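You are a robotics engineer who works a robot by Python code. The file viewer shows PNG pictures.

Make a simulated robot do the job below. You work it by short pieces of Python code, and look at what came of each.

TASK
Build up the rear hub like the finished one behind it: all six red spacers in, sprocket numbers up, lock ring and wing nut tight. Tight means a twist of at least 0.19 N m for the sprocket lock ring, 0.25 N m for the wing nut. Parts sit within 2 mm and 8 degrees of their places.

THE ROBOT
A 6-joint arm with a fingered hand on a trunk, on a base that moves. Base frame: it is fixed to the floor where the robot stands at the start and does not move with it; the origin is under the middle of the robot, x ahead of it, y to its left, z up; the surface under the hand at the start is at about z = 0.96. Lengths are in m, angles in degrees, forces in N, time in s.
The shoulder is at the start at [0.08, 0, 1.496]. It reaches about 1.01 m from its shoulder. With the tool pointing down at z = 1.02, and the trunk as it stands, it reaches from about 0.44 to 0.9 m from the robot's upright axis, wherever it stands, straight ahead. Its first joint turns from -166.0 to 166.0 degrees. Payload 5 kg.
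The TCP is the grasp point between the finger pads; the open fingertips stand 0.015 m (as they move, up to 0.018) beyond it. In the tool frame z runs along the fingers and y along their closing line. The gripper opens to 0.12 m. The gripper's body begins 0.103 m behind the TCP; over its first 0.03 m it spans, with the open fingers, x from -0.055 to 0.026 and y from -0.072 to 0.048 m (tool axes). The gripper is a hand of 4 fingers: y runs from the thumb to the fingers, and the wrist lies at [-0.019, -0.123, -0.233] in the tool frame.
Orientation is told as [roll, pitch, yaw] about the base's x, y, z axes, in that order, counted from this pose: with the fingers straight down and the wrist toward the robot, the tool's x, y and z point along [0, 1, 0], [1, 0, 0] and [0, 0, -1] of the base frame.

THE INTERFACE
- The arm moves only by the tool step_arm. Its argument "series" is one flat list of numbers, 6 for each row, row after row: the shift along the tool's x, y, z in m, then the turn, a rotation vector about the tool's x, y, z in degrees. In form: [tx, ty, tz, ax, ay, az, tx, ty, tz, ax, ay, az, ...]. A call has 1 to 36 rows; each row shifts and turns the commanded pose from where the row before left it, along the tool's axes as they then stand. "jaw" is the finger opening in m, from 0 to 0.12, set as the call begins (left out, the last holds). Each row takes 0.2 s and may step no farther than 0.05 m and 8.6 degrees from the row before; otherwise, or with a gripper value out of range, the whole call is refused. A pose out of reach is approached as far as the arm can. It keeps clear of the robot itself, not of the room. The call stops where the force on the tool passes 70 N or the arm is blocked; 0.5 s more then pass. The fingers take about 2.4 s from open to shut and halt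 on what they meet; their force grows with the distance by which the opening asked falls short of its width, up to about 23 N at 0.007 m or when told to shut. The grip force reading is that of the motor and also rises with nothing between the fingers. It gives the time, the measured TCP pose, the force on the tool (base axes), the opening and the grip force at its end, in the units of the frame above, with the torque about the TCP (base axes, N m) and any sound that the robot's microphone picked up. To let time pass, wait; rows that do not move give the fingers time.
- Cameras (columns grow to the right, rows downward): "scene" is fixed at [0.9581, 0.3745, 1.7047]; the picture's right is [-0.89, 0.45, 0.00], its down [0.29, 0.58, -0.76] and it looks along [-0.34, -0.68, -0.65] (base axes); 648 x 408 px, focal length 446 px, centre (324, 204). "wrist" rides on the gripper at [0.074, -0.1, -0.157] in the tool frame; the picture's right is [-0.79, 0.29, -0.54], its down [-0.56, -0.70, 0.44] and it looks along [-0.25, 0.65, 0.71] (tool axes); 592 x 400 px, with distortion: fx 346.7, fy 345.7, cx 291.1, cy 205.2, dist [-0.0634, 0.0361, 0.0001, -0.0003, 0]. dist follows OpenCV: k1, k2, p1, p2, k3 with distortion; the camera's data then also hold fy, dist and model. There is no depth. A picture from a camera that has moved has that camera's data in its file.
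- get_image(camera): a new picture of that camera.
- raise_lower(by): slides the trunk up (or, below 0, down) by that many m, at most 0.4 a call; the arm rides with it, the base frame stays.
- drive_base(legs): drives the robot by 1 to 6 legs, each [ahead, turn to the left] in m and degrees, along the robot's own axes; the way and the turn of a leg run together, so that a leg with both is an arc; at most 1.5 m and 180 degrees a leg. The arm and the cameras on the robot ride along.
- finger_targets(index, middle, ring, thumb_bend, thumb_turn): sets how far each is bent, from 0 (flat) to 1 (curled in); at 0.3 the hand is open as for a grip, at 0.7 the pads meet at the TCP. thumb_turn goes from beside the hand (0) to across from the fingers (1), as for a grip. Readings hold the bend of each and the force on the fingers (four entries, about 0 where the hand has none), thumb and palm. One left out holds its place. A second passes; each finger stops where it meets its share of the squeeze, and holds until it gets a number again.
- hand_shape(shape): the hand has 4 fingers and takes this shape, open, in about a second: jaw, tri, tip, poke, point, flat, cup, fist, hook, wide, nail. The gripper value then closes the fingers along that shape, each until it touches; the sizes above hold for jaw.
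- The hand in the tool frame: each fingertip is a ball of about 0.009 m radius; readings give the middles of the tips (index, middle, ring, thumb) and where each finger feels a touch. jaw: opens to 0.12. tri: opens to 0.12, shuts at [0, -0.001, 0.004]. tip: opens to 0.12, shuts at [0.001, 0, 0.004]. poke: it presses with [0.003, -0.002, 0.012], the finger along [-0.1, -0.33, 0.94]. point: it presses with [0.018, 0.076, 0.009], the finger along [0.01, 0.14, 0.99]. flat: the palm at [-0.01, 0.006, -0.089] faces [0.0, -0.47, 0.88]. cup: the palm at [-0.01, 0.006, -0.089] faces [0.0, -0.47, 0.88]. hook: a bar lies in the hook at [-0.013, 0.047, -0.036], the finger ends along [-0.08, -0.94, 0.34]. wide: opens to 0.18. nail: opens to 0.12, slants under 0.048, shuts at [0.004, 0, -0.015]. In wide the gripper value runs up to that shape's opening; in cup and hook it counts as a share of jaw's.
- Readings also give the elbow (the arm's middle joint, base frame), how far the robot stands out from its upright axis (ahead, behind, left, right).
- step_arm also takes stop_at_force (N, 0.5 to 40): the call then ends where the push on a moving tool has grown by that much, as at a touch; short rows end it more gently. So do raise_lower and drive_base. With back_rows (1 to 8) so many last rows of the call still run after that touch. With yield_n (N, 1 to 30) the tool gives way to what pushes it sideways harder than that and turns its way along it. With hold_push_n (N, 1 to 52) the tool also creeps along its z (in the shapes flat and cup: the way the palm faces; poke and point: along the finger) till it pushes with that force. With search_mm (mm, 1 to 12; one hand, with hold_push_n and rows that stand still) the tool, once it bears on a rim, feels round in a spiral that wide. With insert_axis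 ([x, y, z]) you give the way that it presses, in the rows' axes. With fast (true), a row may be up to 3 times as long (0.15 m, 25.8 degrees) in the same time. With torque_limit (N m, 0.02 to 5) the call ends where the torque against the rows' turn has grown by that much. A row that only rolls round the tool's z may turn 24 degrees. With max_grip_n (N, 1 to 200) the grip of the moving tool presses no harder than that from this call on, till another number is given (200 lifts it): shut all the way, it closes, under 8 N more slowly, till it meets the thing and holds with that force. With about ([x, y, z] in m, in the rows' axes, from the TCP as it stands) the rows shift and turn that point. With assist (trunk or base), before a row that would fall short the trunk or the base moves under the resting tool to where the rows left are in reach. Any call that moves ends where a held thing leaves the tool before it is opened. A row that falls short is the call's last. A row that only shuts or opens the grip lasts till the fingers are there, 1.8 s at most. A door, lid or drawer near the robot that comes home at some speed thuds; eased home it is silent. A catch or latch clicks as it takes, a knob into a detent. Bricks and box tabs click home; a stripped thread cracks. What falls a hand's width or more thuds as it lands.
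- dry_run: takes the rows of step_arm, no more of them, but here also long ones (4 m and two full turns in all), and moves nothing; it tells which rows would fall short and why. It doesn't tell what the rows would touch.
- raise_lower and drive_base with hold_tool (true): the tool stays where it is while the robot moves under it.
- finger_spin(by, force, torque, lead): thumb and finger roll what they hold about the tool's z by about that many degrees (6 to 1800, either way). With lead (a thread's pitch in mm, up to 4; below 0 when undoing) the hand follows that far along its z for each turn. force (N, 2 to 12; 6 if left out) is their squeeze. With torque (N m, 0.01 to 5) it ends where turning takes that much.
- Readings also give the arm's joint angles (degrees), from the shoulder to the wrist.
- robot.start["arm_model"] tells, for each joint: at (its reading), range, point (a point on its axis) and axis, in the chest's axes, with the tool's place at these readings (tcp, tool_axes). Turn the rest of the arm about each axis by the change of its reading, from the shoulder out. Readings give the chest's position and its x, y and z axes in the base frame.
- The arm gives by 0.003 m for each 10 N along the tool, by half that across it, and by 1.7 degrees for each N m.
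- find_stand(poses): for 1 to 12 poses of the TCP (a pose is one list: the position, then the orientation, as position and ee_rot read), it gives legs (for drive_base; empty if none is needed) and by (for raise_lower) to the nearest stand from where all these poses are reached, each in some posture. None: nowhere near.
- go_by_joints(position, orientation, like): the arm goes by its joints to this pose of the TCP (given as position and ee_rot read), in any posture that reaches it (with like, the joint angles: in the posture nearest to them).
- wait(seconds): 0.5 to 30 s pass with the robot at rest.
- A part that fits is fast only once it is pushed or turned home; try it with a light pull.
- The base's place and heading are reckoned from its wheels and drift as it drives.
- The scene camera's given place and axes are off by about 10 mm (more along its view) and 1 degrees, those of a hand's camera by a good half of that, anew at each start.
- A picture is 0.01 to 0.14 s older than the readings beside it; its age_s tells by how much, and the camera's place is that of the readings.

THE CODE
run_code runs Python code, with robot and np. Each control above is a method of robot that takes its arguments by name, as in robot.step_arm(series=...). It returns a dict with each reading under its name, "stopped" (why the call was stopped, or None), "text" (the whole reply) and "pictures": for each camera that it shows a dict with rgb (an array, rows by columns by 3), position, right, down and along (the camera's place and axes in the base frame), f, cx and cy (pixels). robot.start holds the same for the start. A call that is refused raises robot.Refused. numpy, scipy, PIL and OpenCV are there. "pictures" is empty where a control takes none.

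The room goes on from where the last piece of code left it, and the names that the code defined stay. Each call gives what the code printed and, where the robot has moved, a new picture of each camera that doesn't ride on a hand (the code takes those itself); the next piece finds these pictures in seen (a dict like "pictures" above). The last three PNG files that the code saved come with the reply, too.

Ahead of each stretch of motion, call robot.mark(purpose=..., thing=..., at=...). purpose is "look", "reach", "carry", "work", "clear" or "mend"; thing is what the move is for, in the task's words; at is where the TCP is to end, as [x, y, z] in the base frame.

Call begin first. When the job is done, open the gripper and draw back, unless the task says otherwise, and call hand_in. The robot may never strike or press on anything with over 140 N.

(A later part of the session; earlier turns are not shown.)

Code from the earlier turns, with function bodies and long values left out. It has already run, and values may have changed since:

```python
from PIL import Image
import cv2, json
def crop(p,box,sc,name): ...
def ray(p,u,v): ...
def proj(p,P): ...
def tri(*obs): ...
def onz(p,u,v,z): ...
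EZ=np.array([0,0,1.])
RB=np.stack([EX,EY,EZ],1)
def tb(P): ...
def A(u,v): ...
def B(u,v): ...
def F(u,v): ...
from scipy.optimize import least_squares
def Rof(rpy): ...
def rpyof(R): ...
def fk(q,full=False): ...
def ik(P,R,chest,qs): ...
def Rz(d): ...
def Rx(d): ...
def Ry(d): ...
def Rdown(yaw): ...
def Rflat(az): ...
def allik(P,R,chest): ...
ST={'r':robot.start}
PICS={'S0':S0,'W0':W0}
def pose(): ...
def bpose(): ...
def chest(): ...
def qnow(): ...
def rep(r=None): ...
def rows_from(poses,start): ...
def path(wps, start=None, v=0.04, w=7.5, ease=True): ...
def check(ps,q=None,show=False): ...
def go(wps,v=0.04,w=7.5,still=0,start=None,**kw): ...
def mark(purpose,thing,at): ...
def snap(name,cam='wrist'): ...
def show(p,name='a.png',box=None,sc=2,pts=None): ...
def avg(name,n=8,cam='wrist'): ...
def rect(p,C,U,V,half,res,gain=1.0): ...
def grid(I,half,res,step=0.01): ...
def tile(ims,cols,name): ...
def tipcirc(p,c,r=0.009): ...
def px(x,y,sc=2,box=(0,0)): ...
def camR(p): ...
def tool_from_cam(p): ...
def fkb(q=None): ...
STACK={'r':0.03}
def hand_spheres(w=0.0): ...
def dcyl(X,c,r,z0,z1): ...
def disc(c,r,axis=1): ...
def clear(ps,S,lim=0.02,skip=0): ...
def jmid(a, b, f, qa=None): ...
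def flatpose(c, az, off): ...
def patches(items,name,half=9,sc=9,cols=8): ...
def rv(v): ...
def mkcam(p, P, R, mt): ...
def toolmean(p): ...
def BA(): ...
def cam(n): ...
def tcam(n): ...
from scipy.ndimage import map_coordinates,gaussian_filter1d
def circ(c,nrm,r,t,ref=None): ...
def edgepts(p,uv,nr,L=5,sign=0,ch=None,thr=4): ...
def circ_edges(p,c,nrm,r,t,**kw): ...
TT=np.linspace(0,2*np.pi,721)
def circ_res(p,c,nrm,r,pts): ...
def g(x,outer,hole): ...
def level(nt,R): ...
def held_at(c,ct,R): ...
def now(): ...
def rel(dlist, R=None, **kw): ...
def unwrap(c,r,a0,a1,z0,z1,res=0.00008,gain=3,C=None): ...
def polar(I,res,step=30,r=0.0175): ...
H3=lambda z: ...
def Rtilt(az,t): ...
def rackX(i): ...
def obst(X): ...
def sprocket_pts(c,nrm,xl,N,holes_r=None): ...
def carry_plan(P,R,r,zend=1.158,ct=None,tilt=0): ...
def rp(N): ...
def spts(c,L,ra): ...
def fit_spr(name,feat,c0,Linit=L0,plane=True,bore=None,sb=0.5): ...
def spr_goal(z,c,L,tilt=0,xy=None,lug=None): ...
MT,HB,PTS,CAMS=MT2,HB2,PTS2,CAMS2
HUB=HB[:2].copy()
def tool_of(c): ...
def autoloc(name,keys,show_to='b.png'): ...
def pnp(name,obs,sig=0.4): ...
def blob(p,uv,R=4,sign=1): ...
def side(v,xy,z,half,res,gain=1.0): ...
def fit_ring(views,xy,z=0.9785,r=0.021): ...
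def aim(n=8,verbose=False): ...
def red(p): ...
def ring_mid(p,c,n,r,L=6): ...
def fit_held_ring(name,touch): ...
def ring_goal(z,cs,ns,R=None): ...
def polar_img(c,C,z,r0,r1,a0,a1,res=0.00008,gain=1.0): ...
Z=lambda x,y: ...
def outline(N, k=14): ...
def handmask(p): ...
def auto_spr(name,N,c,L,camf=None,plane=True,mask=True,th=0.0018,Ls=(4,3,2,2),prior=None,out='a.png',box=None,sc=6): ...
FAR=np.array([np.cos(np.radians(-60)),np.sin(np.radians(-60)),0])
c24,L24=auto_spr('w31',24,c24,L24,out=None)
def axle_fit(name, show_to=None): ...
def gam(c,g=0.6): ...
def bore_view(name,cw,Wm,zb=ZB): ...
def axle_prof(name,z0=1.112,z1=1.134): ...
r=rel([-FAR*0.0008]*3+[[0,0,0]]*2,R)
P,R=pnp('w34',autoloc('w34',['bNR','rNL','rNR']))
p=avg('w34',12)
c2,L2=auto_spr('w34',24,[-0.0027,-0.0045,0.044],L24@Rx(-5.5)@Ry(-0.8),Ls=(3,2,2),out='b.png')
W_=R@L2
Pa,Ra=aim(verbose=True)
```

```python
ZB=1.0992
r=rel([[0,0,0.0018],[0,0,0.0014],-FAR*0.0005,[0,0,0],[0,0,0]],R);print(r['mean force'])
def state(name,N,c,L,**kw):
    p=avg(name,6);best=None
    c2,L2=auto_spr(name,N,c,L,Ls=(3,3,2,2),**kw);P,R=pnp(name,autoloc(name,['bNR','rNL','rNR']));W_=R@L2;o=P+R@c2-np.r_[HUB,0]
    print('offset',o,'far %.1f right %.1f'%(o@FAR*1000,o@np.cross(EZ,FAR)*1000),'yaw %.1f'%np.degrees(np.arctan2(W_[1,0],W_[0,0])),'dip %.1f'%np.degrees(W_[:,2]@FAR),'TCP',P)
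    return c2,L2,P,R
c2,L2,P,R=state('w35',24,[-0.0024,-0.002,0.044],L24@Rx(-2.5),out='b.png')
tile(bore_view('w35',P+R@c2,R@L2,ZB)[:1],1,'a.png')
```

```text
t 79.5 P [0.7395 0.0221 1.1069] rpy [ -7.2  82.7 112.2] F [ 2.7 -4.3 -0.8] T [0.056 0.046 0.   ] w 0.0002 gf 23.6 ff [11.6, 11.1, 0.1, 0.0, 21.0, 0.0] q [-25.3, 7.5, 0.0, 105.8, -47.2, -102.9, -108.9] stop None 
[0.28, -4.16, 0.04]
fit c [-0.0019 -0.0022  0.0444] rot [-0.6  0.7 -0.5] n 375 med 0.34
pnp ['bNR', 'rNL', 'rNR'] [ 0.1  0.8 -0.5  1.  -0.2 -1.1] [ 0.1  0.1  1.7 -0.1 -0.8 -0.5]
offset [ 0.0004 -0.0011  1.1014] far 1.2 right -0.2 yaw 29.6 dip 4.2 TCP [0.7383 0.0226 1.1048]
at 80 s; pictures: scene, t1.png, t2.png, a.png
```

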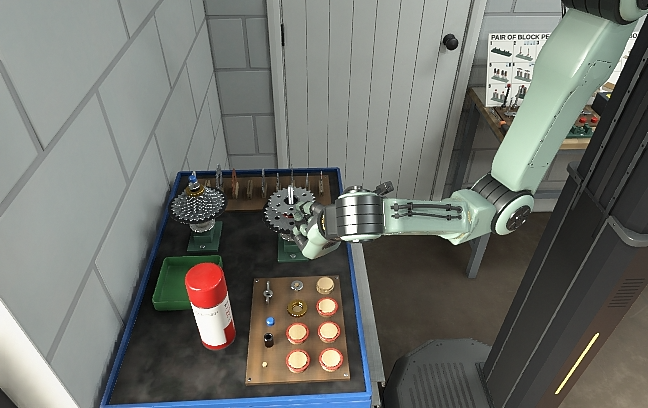

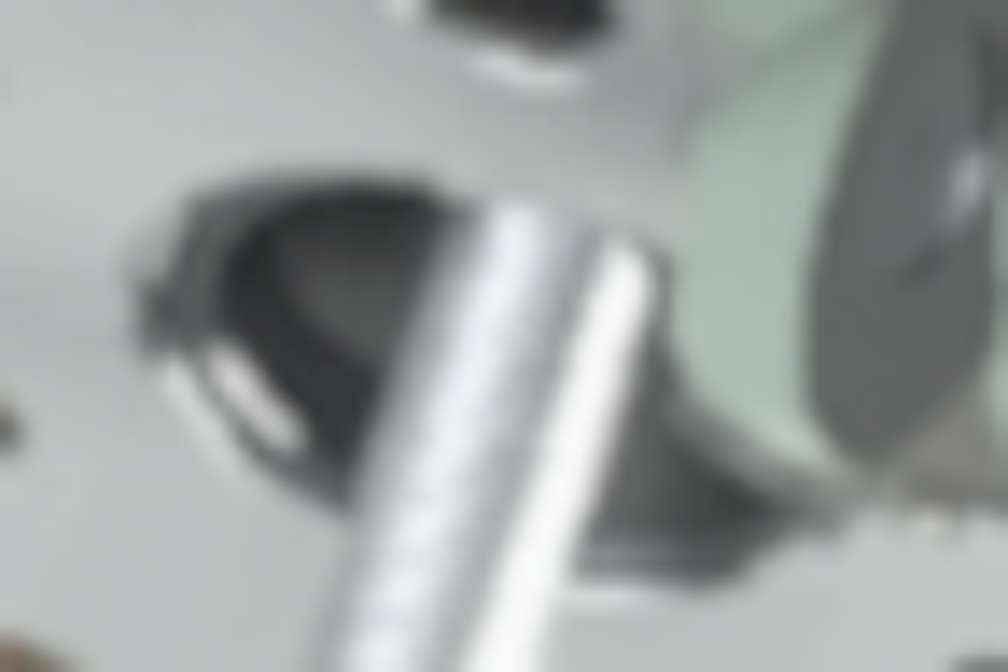

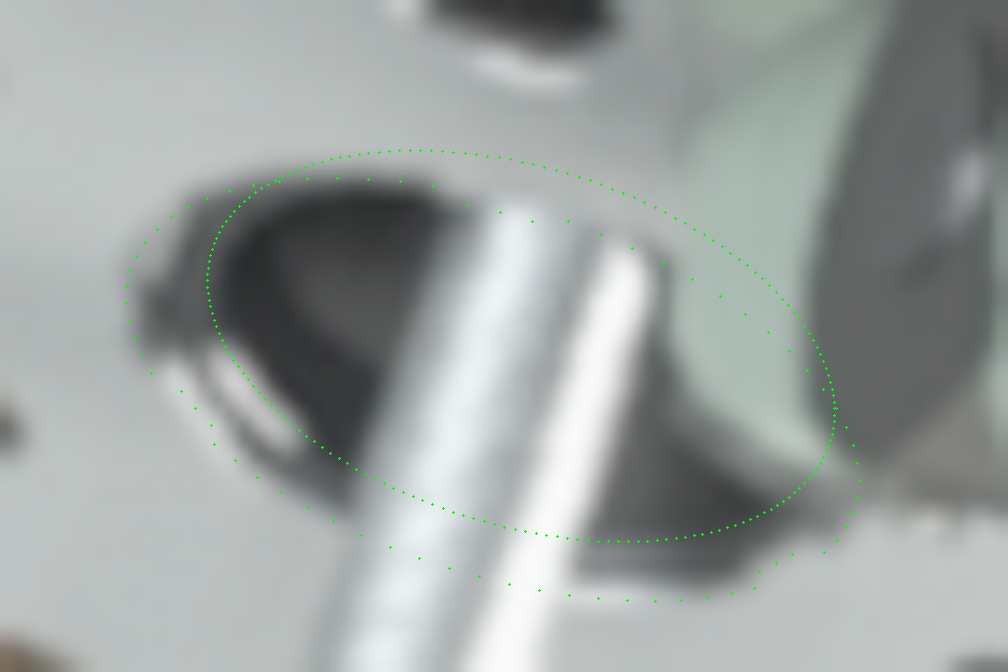

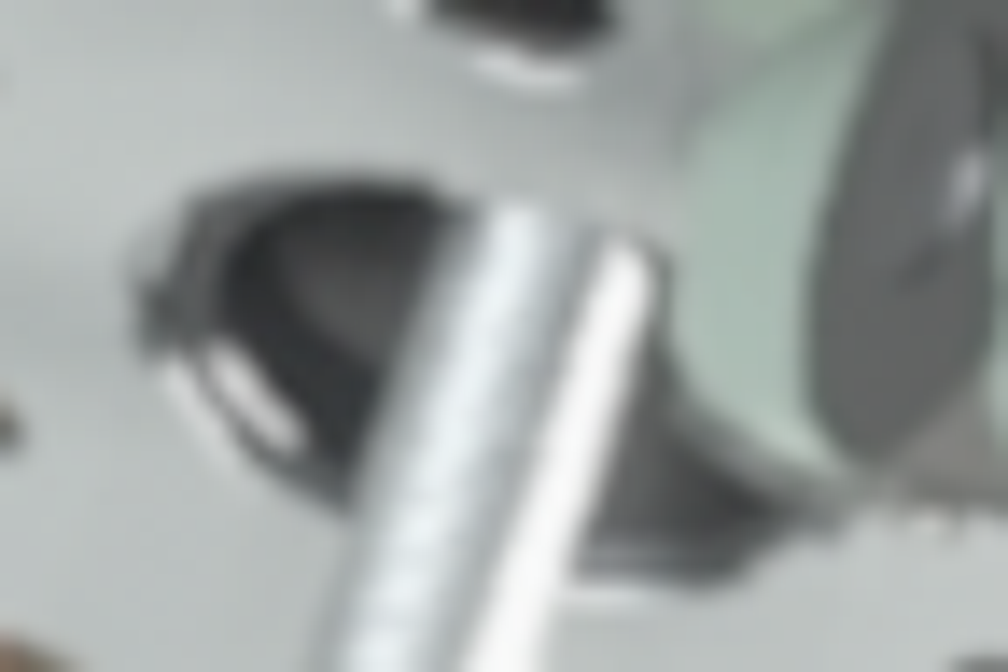

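```python
r=rel([[0,-0.0007,-0.002],[0,0,-0.002],[0,0,-0.002],[0,-0.0007,-0.001],[0,0,0],[0,0,0]],R);print(r['mean force'])
def bore_view(name,cw=None,Wm=None,zb=ZB):
    c=cam(name);uv=proj(c,[*HUB,zb])[0];box=(int(uv[0])-40,int(uv[1])-28,int(uv[0])+40,int(uv[1])+28);show(gam(c),'a.png',box,11)
c2,L2,P,R=state('w36',24,[-0.002,-0.004,0.044],L24@Rx(-5),out='b.png');bore_view('w36')
```

```text
t 80.8 P [0.739  0.0235 1.0997] rpy [ -9.   83.  110.1] F [-1.1 -0.9  4. ] T [ 0.044 -0.025 -0.01 ] w 0.0002 gf 23.1 ff [12.2, 12.5, 0.0, 0.0, 23.8, 0.1] q [-25.4, 7.3, 0.0, 104.8, -47.2, -101.9, -107.9] stop None 
[-1.14, -2.05, 4.29]
fit c [-0.0007 -0.0073  0.0409] rot [-3.7 -0.1 -0.6] n 309 med 0.55
pnp ['bNR', 'rNL', 'rNR'] [ 0.3 -0.1 -0.6  0.7 -0.5  0.6] [-0.5  0.   0.6  0.1  0.3 -0.3]
offset [-0.0018  0.0016  1.1   ] far -2.3 right -0.8 yaw 29.3 dip -1.8 TCP [0.7387 0.0235 1.0977]
at 81 s; pictures: scene, b.png, a.png
```

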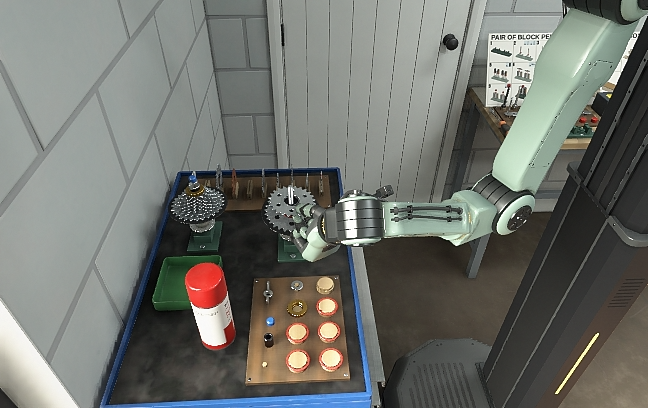

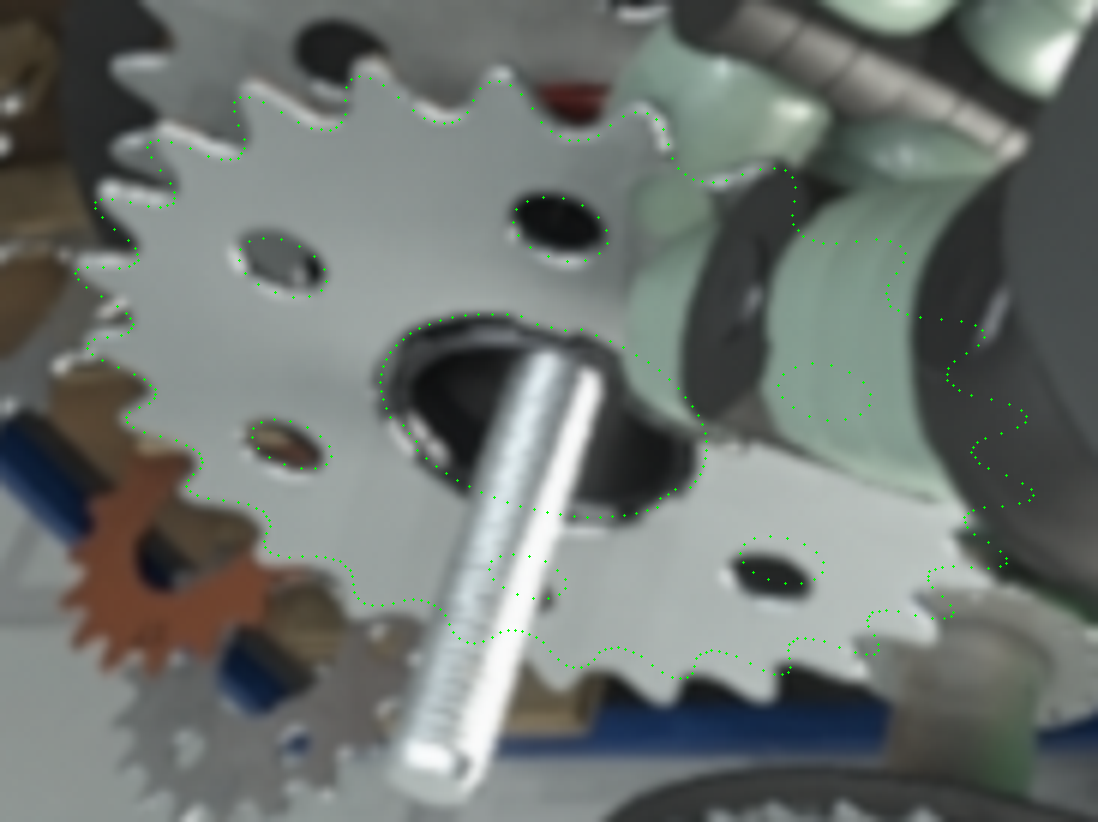

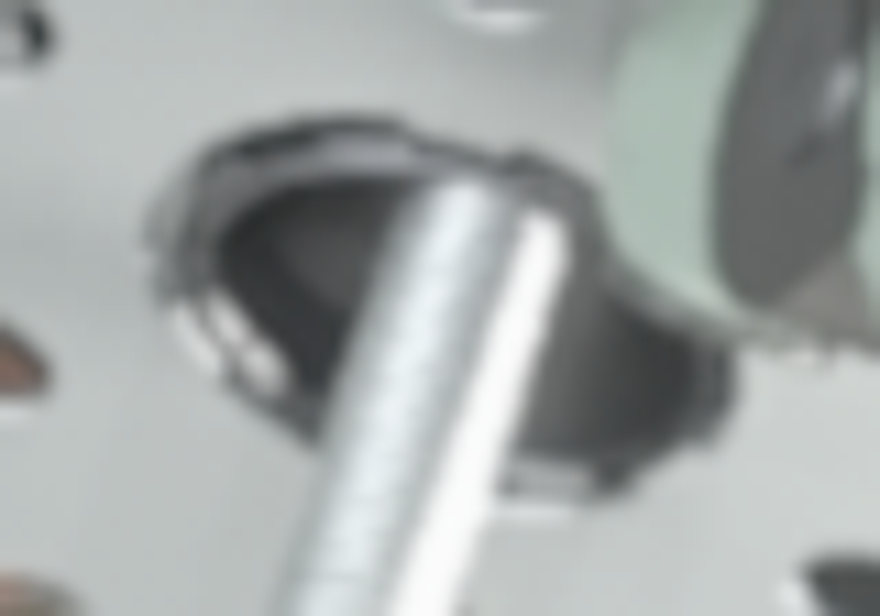

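```python
import io,contextlib
def score(name,N,c,L,camf=None):
    p=camf or tcam(name);X,T=outline(N);G=cv2.GaussianBlur(p['rgb'].astype(float).mean(2),(0,0),0.6);gx,gy=cv2.Sobel(G,cv2.CV_64F,1,0),cv2.Sobel(G,cv2.CV_64F,0,1);M=handmask(p)
    def one(c,L):
        Xw=c+X@L.T;uv=proj(p,Xw);tg=proj(p,Xw+1e-4*T@L.T)-uv;nr=np.stack([tg[:,1],-tg[:,0]],1);nr/=np.linalg.norm(nr,axis=1)[:,None]
        iu=np.clip(uv.round().astype(int),0,[591,399]);g=np.abs(map_coordinates(gx,uv.T[::-1],order=1)*nr[:,0]+map_coordinates(gy,uv.T[::-1],order=1)*nr[:,1])
        return (np.minimum(g,100)*(M[iu[:,1],iu[:,0]]==0)).mean()
    return one
def multi_spr(name,N,c,L,rx=range(-14,5,2),ry=range(-8,9,2),rz=(-1.5,0,1.5),piv=np.array([0,0,0.004]),**kw):
    one=score(name,N,c,L);cand=[]
    for a in rx:
        for b in ry:
            for g_ in rz:
                L1=L@Rx(a)@Ry(b)@Rz(g_);c1=piv+L1@L.T@(np.array(c)-piv);cand.append((one(c1,L1),c1,L1))
    cand.sort(key=lambda t:-t[0]);res=[]
    with contextlib.redirect_stdout(io.StringIO()):
        for s_,c1,L1 in cand[:5]:
            c3,L3=auto_spr(name,N,c1,L1,Ls=(3,2,2),out=None,**{k:v for k,v in kw.items() if k!='out'});res.append((one(c3,L3),c3,L3))
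    s_,c3,L3=max(res,key=lambda t:t[0]);return auto_spr(name,N,c3,L3,Ls=(2,),**kw)
c2,L2=multi_spr('w36',24,c24,L24,out='b.png');W_=R@L2;o=P+R@c2-np.r_[HUB,0];print(o,np.degrees(np.arctan2(W_[1,0],W_[0,0])),W_[:,2])
print('edge heights',{a:round(float(o[2]+0.0176*(np.cos(np.radians(a-30))*W_[2,0]+np.sin(np.radians(a-30))*W_[2,1])-0.0018),4) for a in range(0,360,30)})
Image.fromarray(polar(rect(gam(cam('w36'),0.7),[*HUB,1.0995],[1,0,0],[0,1,0],0.026,0.00006),0.00006)).save('a.png')
```

```text
fit c [-0.0009 -0.0075  0.043 ] rot [-0.  0. -0.] n 394 med 0.37
[-0.0006 -0.0002  1.1001] 28.92891288686778 [-0.0703  0.0198  0.9973]
edge heights {0: 1.0995, 30: 1.0992, 60: 1.0986, 90: 1.0979, 120: 1.0973, 150: 1.097, 180: 1.097, 210: 1.0973, 240: 1.0979, 270: 1.0986, 300: 1.0992, 330: 1.0995}
at 81 s; pictures: b.png, a.png
```

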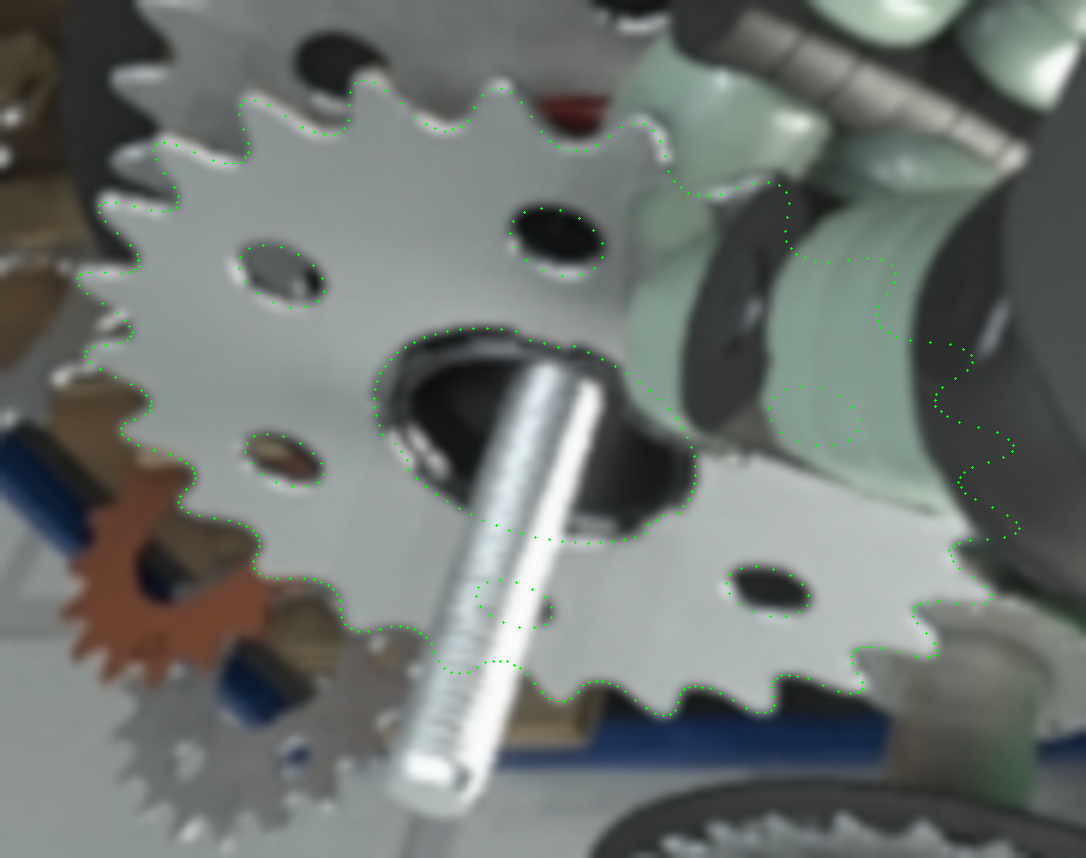

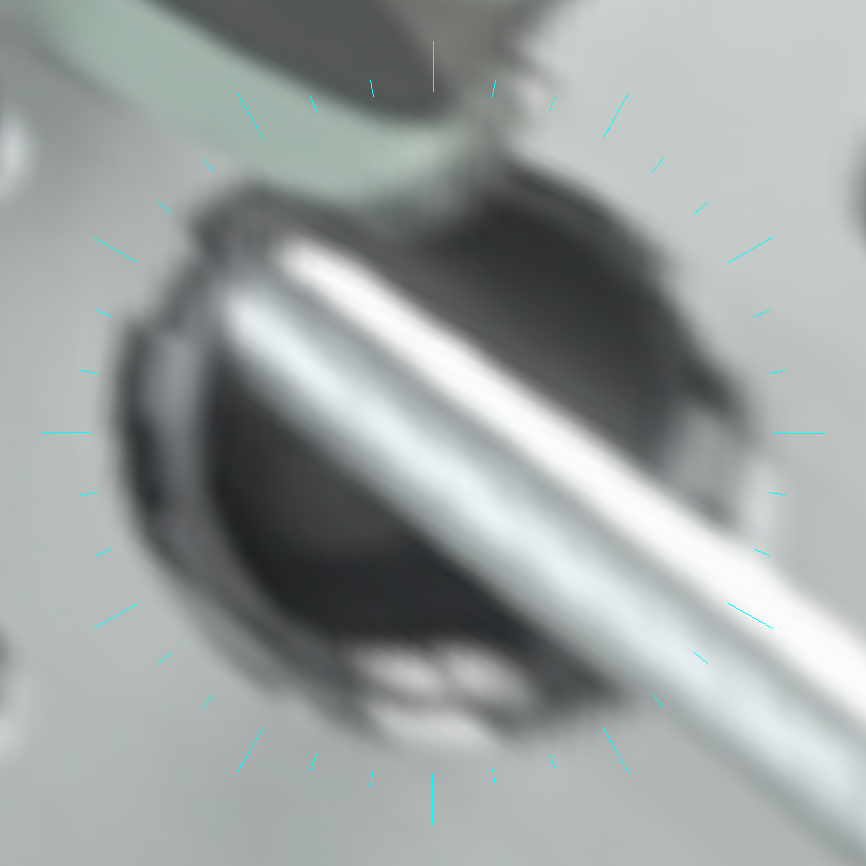

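```python
r=rel([[0.0006,-0.0007,0.0005],[0.0006,-0.0007,0.0005],[0,0,0],[0,0,0]],R);print(r['mean force'])
def state(name,N,c,L,out='b.png'):
    p=avg(name,6)
    c2,L2=multi_spr(name,N,c,L,out=out);P,R=pnp(name,autoloc(name,['bNR','rNL','rNR']));W_=R@L2;o=P+R@c2-np.r_[HUB,0]
    print('offset',o,'far %.1f right %.1f'%(o@FAR*1000,o@np.cross(EZ,FAR)*1000),'yaw %.1f'%np.degrees(np.arctan2(W_[1,0],W_[0,0])),'normal',W_[:,2],'TCP',P)
    print('underside',{a:round(float(o[2]+0.0176*(np.cos(np.radians(a-30))*W_[2,0]+np.sin(np.radians(a-30))*W_[2,1])-0.0018-ZB)*1000,1) for a in range(0,360,60)},'F',(RB.T@ST['r'].get('mean force',ST['r']['ft_force'])).round(2))
    return c2,L2,P,R
c2,L2,P,R=state('w37',24,c24,L24);bore_view('w37')
```

```text
t 81.9 P [0.7389 0.023  1.0999] rpy [ -8.3  82.9 111. ] F [-1.2  1.2  3.7] T [ 0.05   0.011 -0.01 ] w 0.0002 gf 22.9 ff [12.5, 12.5, 0.1, 0.0, 24.2, 0.0] q [-25.2, 7.3, 0.0, 105.0, -47.0, -101.9, -108.1] stop None 
[-0.17, 1.1, 2.46]
fit c [-0.0013 -0.0072  0.0432] rot [ 0. -0. -0.] n 391 med 0.35
pnp ['bNR', 'rNL', 'rNR'] [-0.   0.7 -0.1  0.6 -0.  -0.9] [ 0.3 -0.1  0.6  0.4 -0.5 -0.7]
offset [-0.0003 -0.0008  1.0999] far 0.5 right -0.7 yaw 29.5 normal [-0.0646  0.0164  0.9978] TCP [0.7385 0.0227 1.0981]
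underside {0: 0.1, 60: -0.7, 120: -1.9, 180: -2.2, 240: -1.4, 300: -0.3} F [-0.6   0.94  2.46]
at 82 s; pictures: scene, b.png, a.png
```

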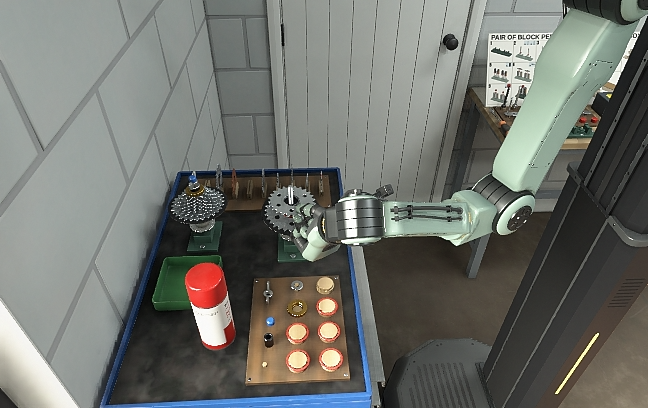

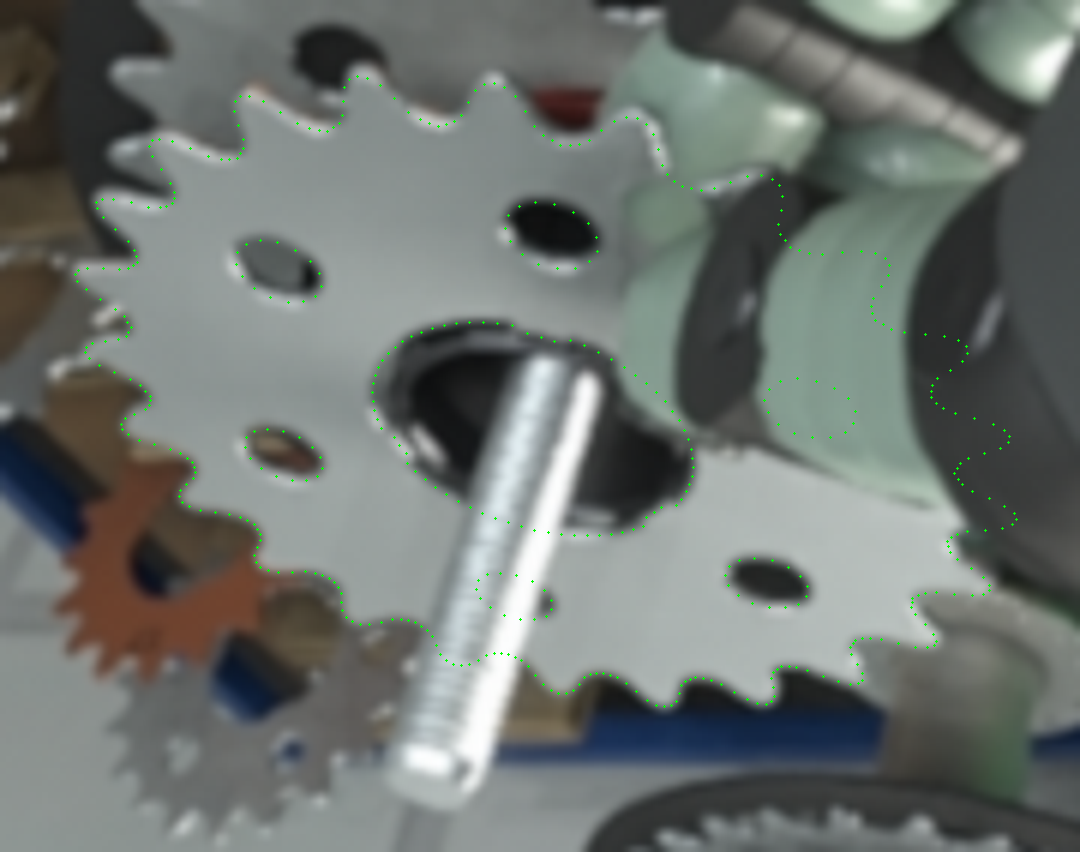

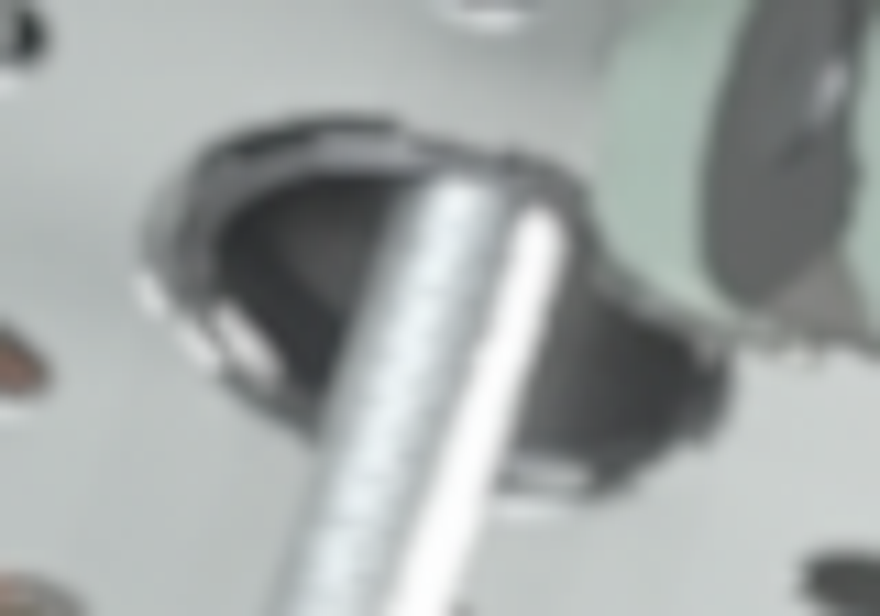

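```python
RIGHT=np.cross(EZ,FAR)
r=rel([RIGHT*0.001,RIGHT*0.001,[0,0,0],[0,0,0]],R);print(r['mean force'])
c2,L2,P,R=state('w38',24,c24,L24);bore_view('w38')
```

```text
t 82.7 P [0.742  0.0229 1.099 ] rpy [ -6.9  82.6 112.2] F [-1.8 -0.4  1.2] T [ 0.094  0.085 -0.01 ] w 0.0002 gf 23.0 ff [11.4, 13.3, 0.0, 0.0, 22.2, 0.0] q [-25.1, 7.6, 0.0, 104.7, -46.9, -102.0, -108.3] stop None 
[-2.09, 0.88, 1.03]
fit c [-0.0011 -0.003   0.0439] rot [-0.  0.  0.] n 379 med 0.35
pnp ['bNR', 'rNL', 'rNR'] [ 0.2  0.   0.1 -0.  -0.1 -0.5] [ 0.1  0.1  0.3  0.3 -0.4 -0.4]
offset [ 0.0018 -0.0012  1.0954] far 1.9 right 1.0 yaw 28.9 normal [ 0.0109 -0.0662  0.9977] TCP [0.7406 0.0227 1.098 ]
underside {0: -5.8, 60: -4.7, 120: -4.5, 180: -5.4, 240: -6.5, 300: -6.7} F [-2.27 -0.03  1.03]
at 83 s; pictures: scene, b.png, a.png
```

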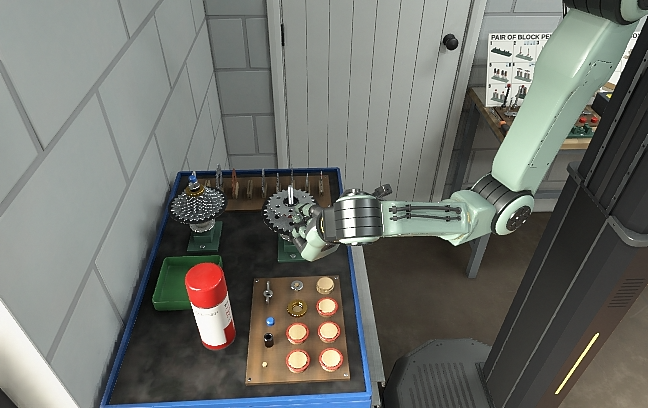

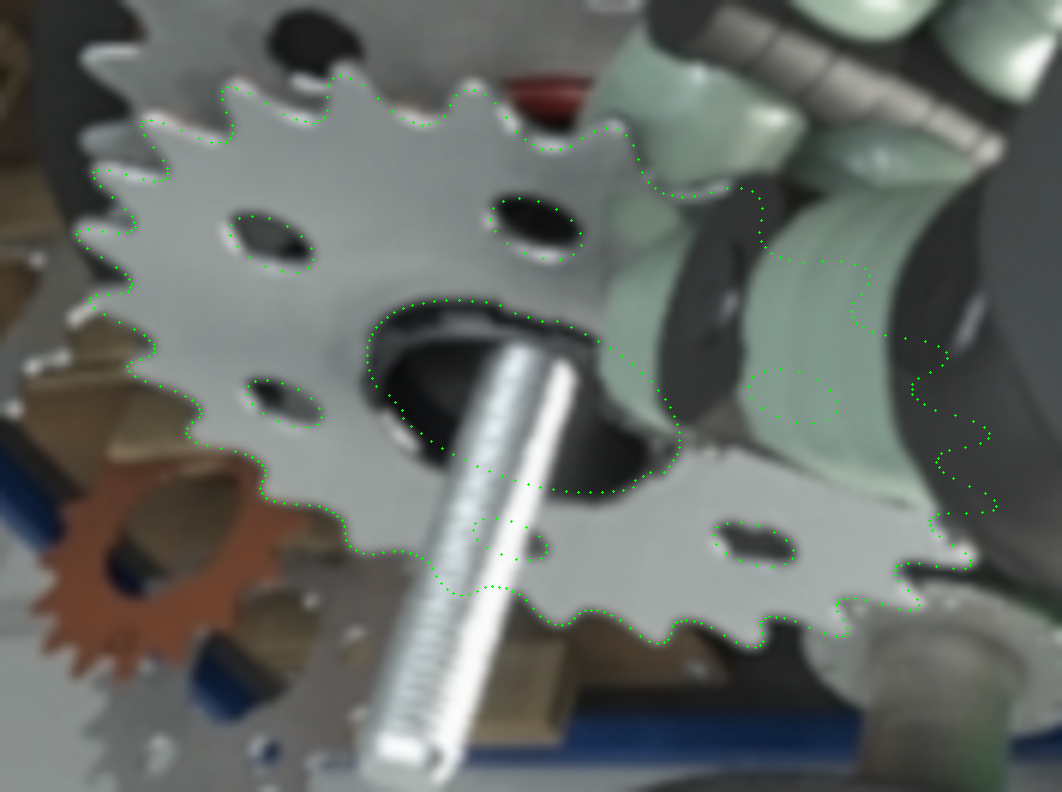

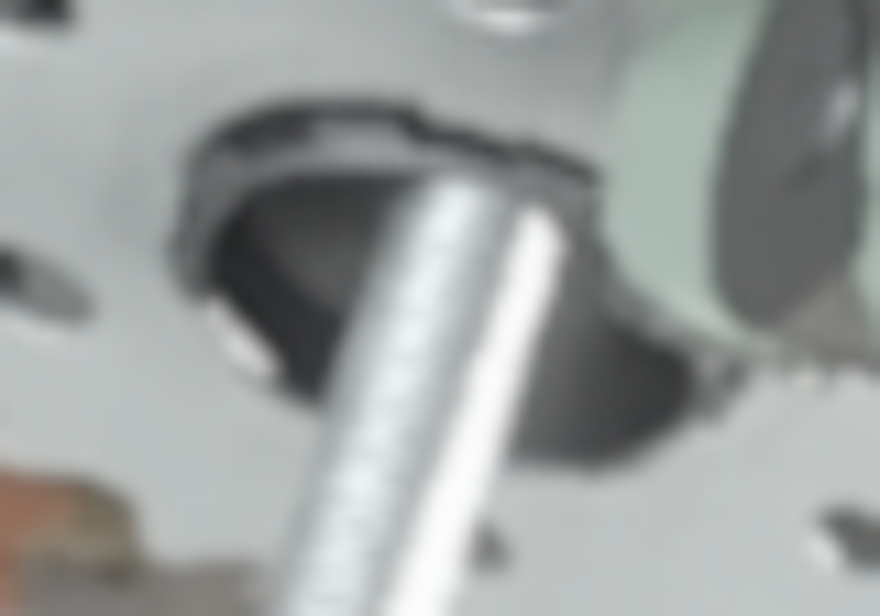

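```python
mark('clear','24-tooth sprocket',P-0.04*FAR)
r=rel([-RIGHT*0.001+[0,0,0.002],-0.004*FAR+[0,0,0.001],-0.010*FAR,-0.014*FAR,-0.014*FAR],R,jaw=0.011)
p=avg('w39',4);show(p,'a.png',(140,200,350,380),5)
P,R=pnp('w39',autoloc('w39',['bNR','rNL','rNR']))
def seated(name,N,z,yaw=29.6,out='b.png'):
    c=cam(name);cw,Lw=auto_spr(name,N,np.r_[HUB,z],Rz(yaw),camf=c,plane=False,Ls=(3,2,2),prior=lambda c,L:(c[:2]-HUB)/0.0003,out=out)
    print('seated: off',(cw[:2]-HUB),'z',cw[2].round(4),'yaw %.1f'%np.degrees(np.arctan2(Lw[1,0],Lw[0,0])),'normal',Lw[:,2])
seated('w39',24,1.0704)
```

```text
t 84.2 P [0.7203 0.0587 1.1018] rpy [ -7.4  83.  111.9] F [-0.4  0.1 -0.7] T [ 0.014  0.017 -0.02 ] w 0.0117 gf 0.0 ff [0.0, 0.0, 0.1, 0.1, 0.0, 0.1] q [-30.8, 7.4, 0.0, 105.3, -48.5, -106.1, -105.0] stop None 
pnp ['bNR', 'rNL', 'rNR'] [ 0.3  0.5 -0.1  0.2 -0.3  0.5] [ 0.1 -0.4  1.1  0.9 -0.5 -0.3]
fit c [ 0.7624 -0.0153  1.0714] rot [-0.  -0.4  0.4] n 367 med 0.46
seated: off [ 0.0011 -0.0013] z 1.0714 yaw 30.0 normal [-0.0058 -0.0027  1.    ]
at 84 s; pictures: scene, a.png, b.png
```

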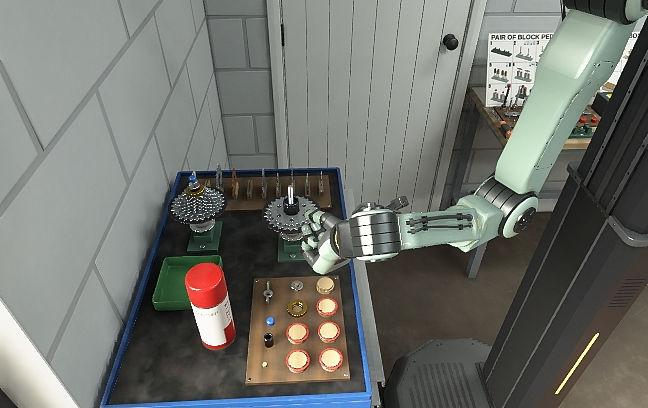

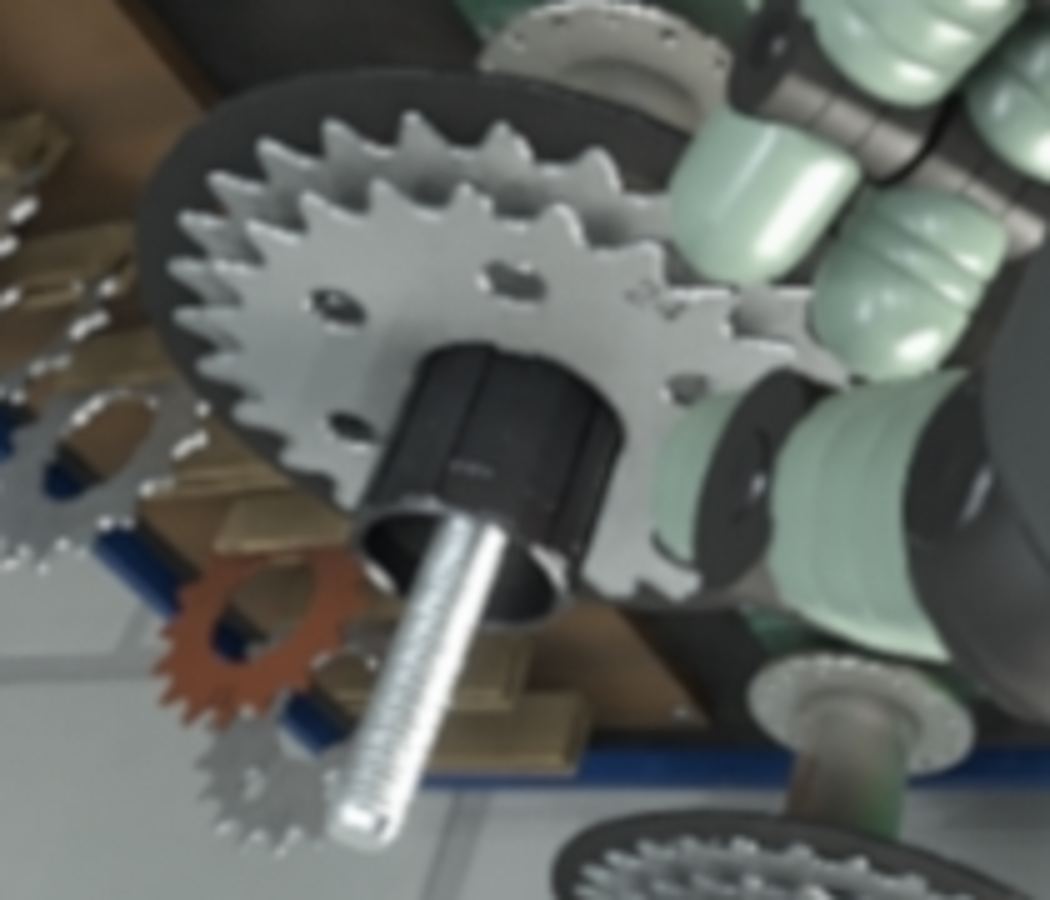

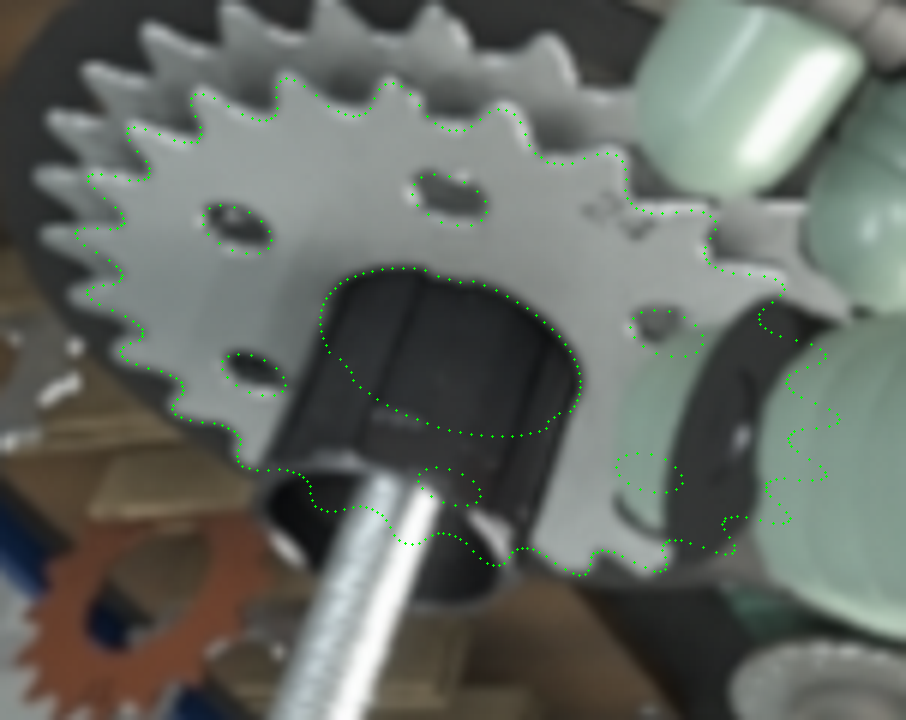

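```python
STACK['discs']+=[(0.051,1.0705)]
SP={1:(0.6918,0.1191),2:(0.6912,0.1768),3:(0.6908,0.2345),4:(0.6903,0.2922),5:(0.7497,0.235),6:(0.7492,0.2925)}
def see_ring(name,k):
    c=cam(name);x=np.r_[SP[k],0.9805]
    for it in range(3):
        pts=ring_mid(c,x-[0,0,0.001],EZ,0.0194,L=8 if it==0 else 6)
        x[:2]=least_squares(lambda y:circ_res(c,np.r_[y,0.9795],EZ,0.0194,pts),x[:2],x_scale=0.001,loss='soft_l1',f_scale=0.5).x
    print('ring seen off',(x[:2]-SP[k]),len(pts));return x[:2]
def reach_spacer(k,name,yaw=0,via=None):
    A0=aim();end=(np.r_[SP[k],1.004]-Rdown(yaw)@[0.0003,0.002,0],Rdown(yaw))
    Rm=jmid(A0,end,[0.3,0.75]);P=A0[0]
    wps=via or [(P*0.6+end[0]*0.4+[-0.008,0,0.04],Rm[0]),(P*0.12+end[0]*0.88+[-0.003,0,0.045],Rm[1])]
    wps=wps+[end];ps=path(wps,A0,v=0.04,w=8);clear(ps[:-2],hand_spheres(0.046),0.02)
    mark('reach','red spacer',[*SP[k],0.983])
    r=go(wps,v=0.04,w=8,start=A0,jaw=0.046,still=1);p=avg(name,4);P,R=toolmean(p);print('aim miss',P-end[0])
    xy=see_ring(name,k);show(cam(name),'a.png',(150,130,400,380),4,pts=circ([*xy,0.9805],EZ,0.021,TT[::10]));return xy,P,R,end
xy,P,R,end=reach_spacer(2,'w40')
```

```text
clear {'hub': (0.0154, 0), 'board': (0.0175, 16)}
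rows 19 margin [131.  59.  26. 117.   8.  71.] err 0.0 maxstep [2. 2. 2. 3. 5. 7.] end [-21.  -7. 119. -13. -77.  20.]
t 88.3 P [0.6893 0.1771 1.0044] rpy [0.1 0.  0.1] F [ 0.9 -0.3  0.3] T [ 0.013 -0.005  0.04 ] w 0.0447 gf 0.0 ff [0.1, 0.0, 0.0, 0.0, 0.1, 0.0] q [-21.3, -6.9, 0.0, 118.6, -12.8, -76.9, 20.2] stop None 
aim miss [0.0003 0.0002 0.0001]
ring seen off [ 0.0006 -0.0005] 76
at 88 s; pictures: scene, a.png
```

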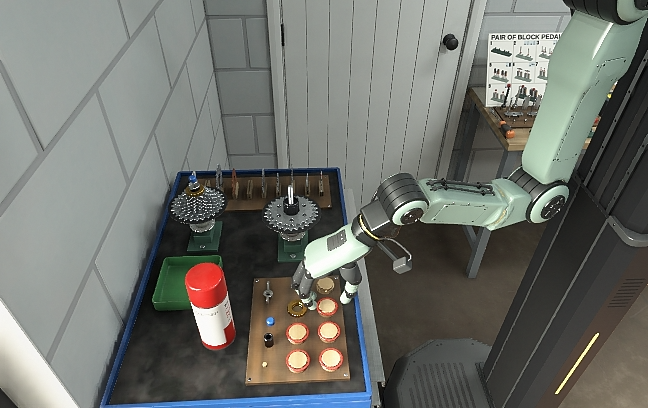

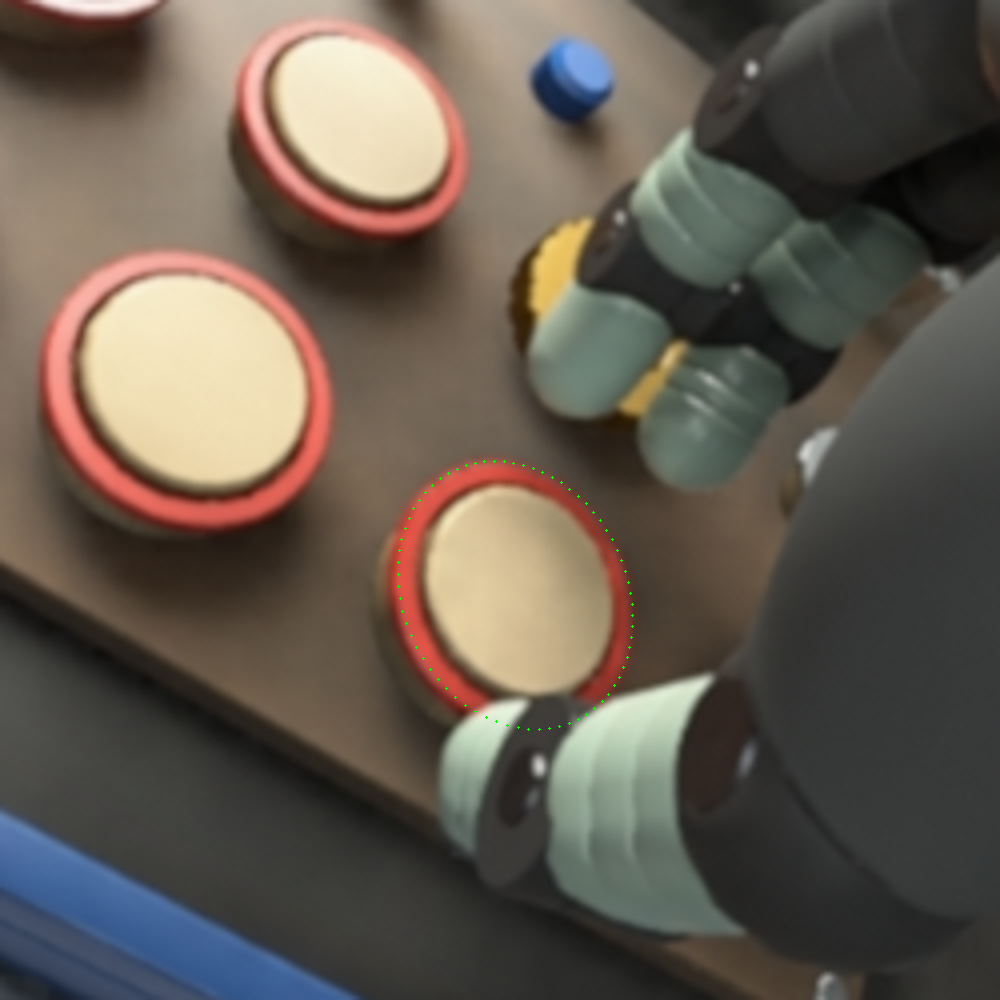

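```python
def grab_spacer(xy,yaw=0):
    A0=aim();tg=(np.r_[xy,0.983]-Rdown(yaw)@[0.0003,0.002,0],Rdown(yaw))
    r=go([tg],v=0.009,start=A0)
    r=rep(robot.step_arm(series=[0.]*12,jaw=0.0,max_grip_n=10));print(r['fingertips'],r.get('touch'));return r
def carry_spacer(name,zstop=1.107):
    A0=aim();P=A0[0];RH=Rdown(0)@Rx(1.3)@Ry(-1.4) if False else Rdown(0)
    end=(np.r_[HUB-[0.0024,0],zstop+0.0036],RH)
    d=np.r_[HUB,0]-np.r_[P[:2],0]
    wps=[(P+[0,0,0.012],A0[1]),(P+d*0.04+[0,0,0.06],A0[1]),(P+d*0.38+[0,0,1.14-P[2]],RH),(P+d*0.82+[0,0,1.165-P[2]],RH),(end[0]*[1,1,0]+[0,0,1.153],RH),(end[0]*[1,1,0]+[0,0,1.13],RH),end]
    ps=[(P+[0,0,0.005],A0[1])];ps+=path(wps[:5],ps[0],v=0.035);ps+=path(wps[5:],ps[-1],v=0.018)
    assert check(ps);clear(ps[3:],hand_spheres(0.037),0.012);clear(ps[3:],disc([0,0.0024,0.0036],0.021,2),0.012)
    mark('carry','red spacer',np.r_[HUB,1.09])
    r=rep(robot.step_arm(series=rows_from(ps,A0)+[0.]*6));print(r.get('touch'))
    return look_spacer(name)
def axle_top(name,dbg=False):
    c=mkcam(PICS[name],*toolmean(PICS[name]),MT);G=c['rgb'].astype(float).mean(2)
    return proj(c,PTS['axle'])[0]
def look_spacer(name):
    p=avg(name,6);cs,ns=fit_held_ring(name,ST['r']['touch']);P,R=pnp(name,autoloc(name,['bFR','refL']));off=P+R@cs-np.r_[HUB,0];print('offset',off,'normal',R@ns)
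    show(gam(cam(name),0.8),'a.png',(230,210,360,330),8,pts=np.r_[circ(P+R@cs,R@ns,0.0194,TT[::12]),circ([*HUB,ZB],EZ,0.0172,TT[::8]),circ([*HUB,1.1386],EZ,0.005,TT[::20])])
    return off,R
r=grab_spacer(xy)
if r['width']>0.03: off,R=carry_spacer('w41')
```

```text
rows 4 margin [142.  58.  29. 151.  39. 151.] err 0.0 maxstep [0. 0. 1. 0. 1. 0.] end [-21.  -8. 116. -13. -74.  21.]
t 89.6 P [0.6898 0.175  0.9846] rpy [ 0.1 -0.1 -0.2] F [-1.  -1.3  2.2] T [-0.011 -0.125 -0.01 ] w 0.0448 gf 0.1 ff [0.1, 2.7, 0.0, 0.1, 0.0, 0.1] q [-21.3, -7.6, 0.0, 115.9, -13.4, -73.6, 21.3] stop None 
t 91.2 P [0.6902 0.1751 0.9841] rpy [ 0.1  0.  -0.2] F [ 0.5 -0.3  0.3] T [-0.003  0.031  0.05 ] w 0.0369 gf 8.3 ff [3.1, 3.4, 0.1, 0.0, 6.1, 0.1] q [-21.2, -7.6, 0.0, 115.8, -13.3, -73.6, 21.2] stop None 
[[0.0122, 0.0279, 0.0043], [-0.0117, 0.0263, 0.0041], [-0.0333, -0.008, -0.0737], [0.0001, -0.0268, 0.003]] [[0.0104, 0.021, 0.0051], [-0.0068, 0.0198, 0.0042], None, [0.0014, -0.0201, 0.003]]
rows 15 margin [143.  58.  14. 151.  12. 151.] err 0.0 maxstep [5. 3. 4. 3. 6. 4.] end [ 11.   7. 123.   7. -93.  -9.]
clear {'hub': (0.0029, 11)}
clear {'hub': (0.0069, 11)}
t 94.6 P [ 0.7578 -0.0152  1.1121] rpy [ 0.1  0.  -0.2] F [0.8 0.4 0.6] T [ 0.    0.   -0.02] w 0.0368 gf 9.6 ff [4.3, 4.0, 0.0, 0.1, 7.8, 0.1] q [11.4, 6.9, 0.0, 122.9, 6.7, -93.3, -8.6] stop None 
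[[0.0102, 0.0215, 0.0038], [-0.0068, 0.0201, 0.0047], None, [0.0005, -0.0189, 0.0027]]
ring [0.0018 0.0013 0.0034] tilt [-1.8 -1.6] 58 0.38 [-0.7  1.7 -0.2  0.9 -1.5 -2.3]
pnp ['bFR', 'refL'] [-0.6  0.8 -0.3  0.7  0.9 -0.1] [-1.1 -0.8  0.2  1.4]
offset [-0.0023  0.0018  1.1074] normal [-0.0294 -0.0308 -1.    ]
at 95 s; pictures: scene, a.png
```

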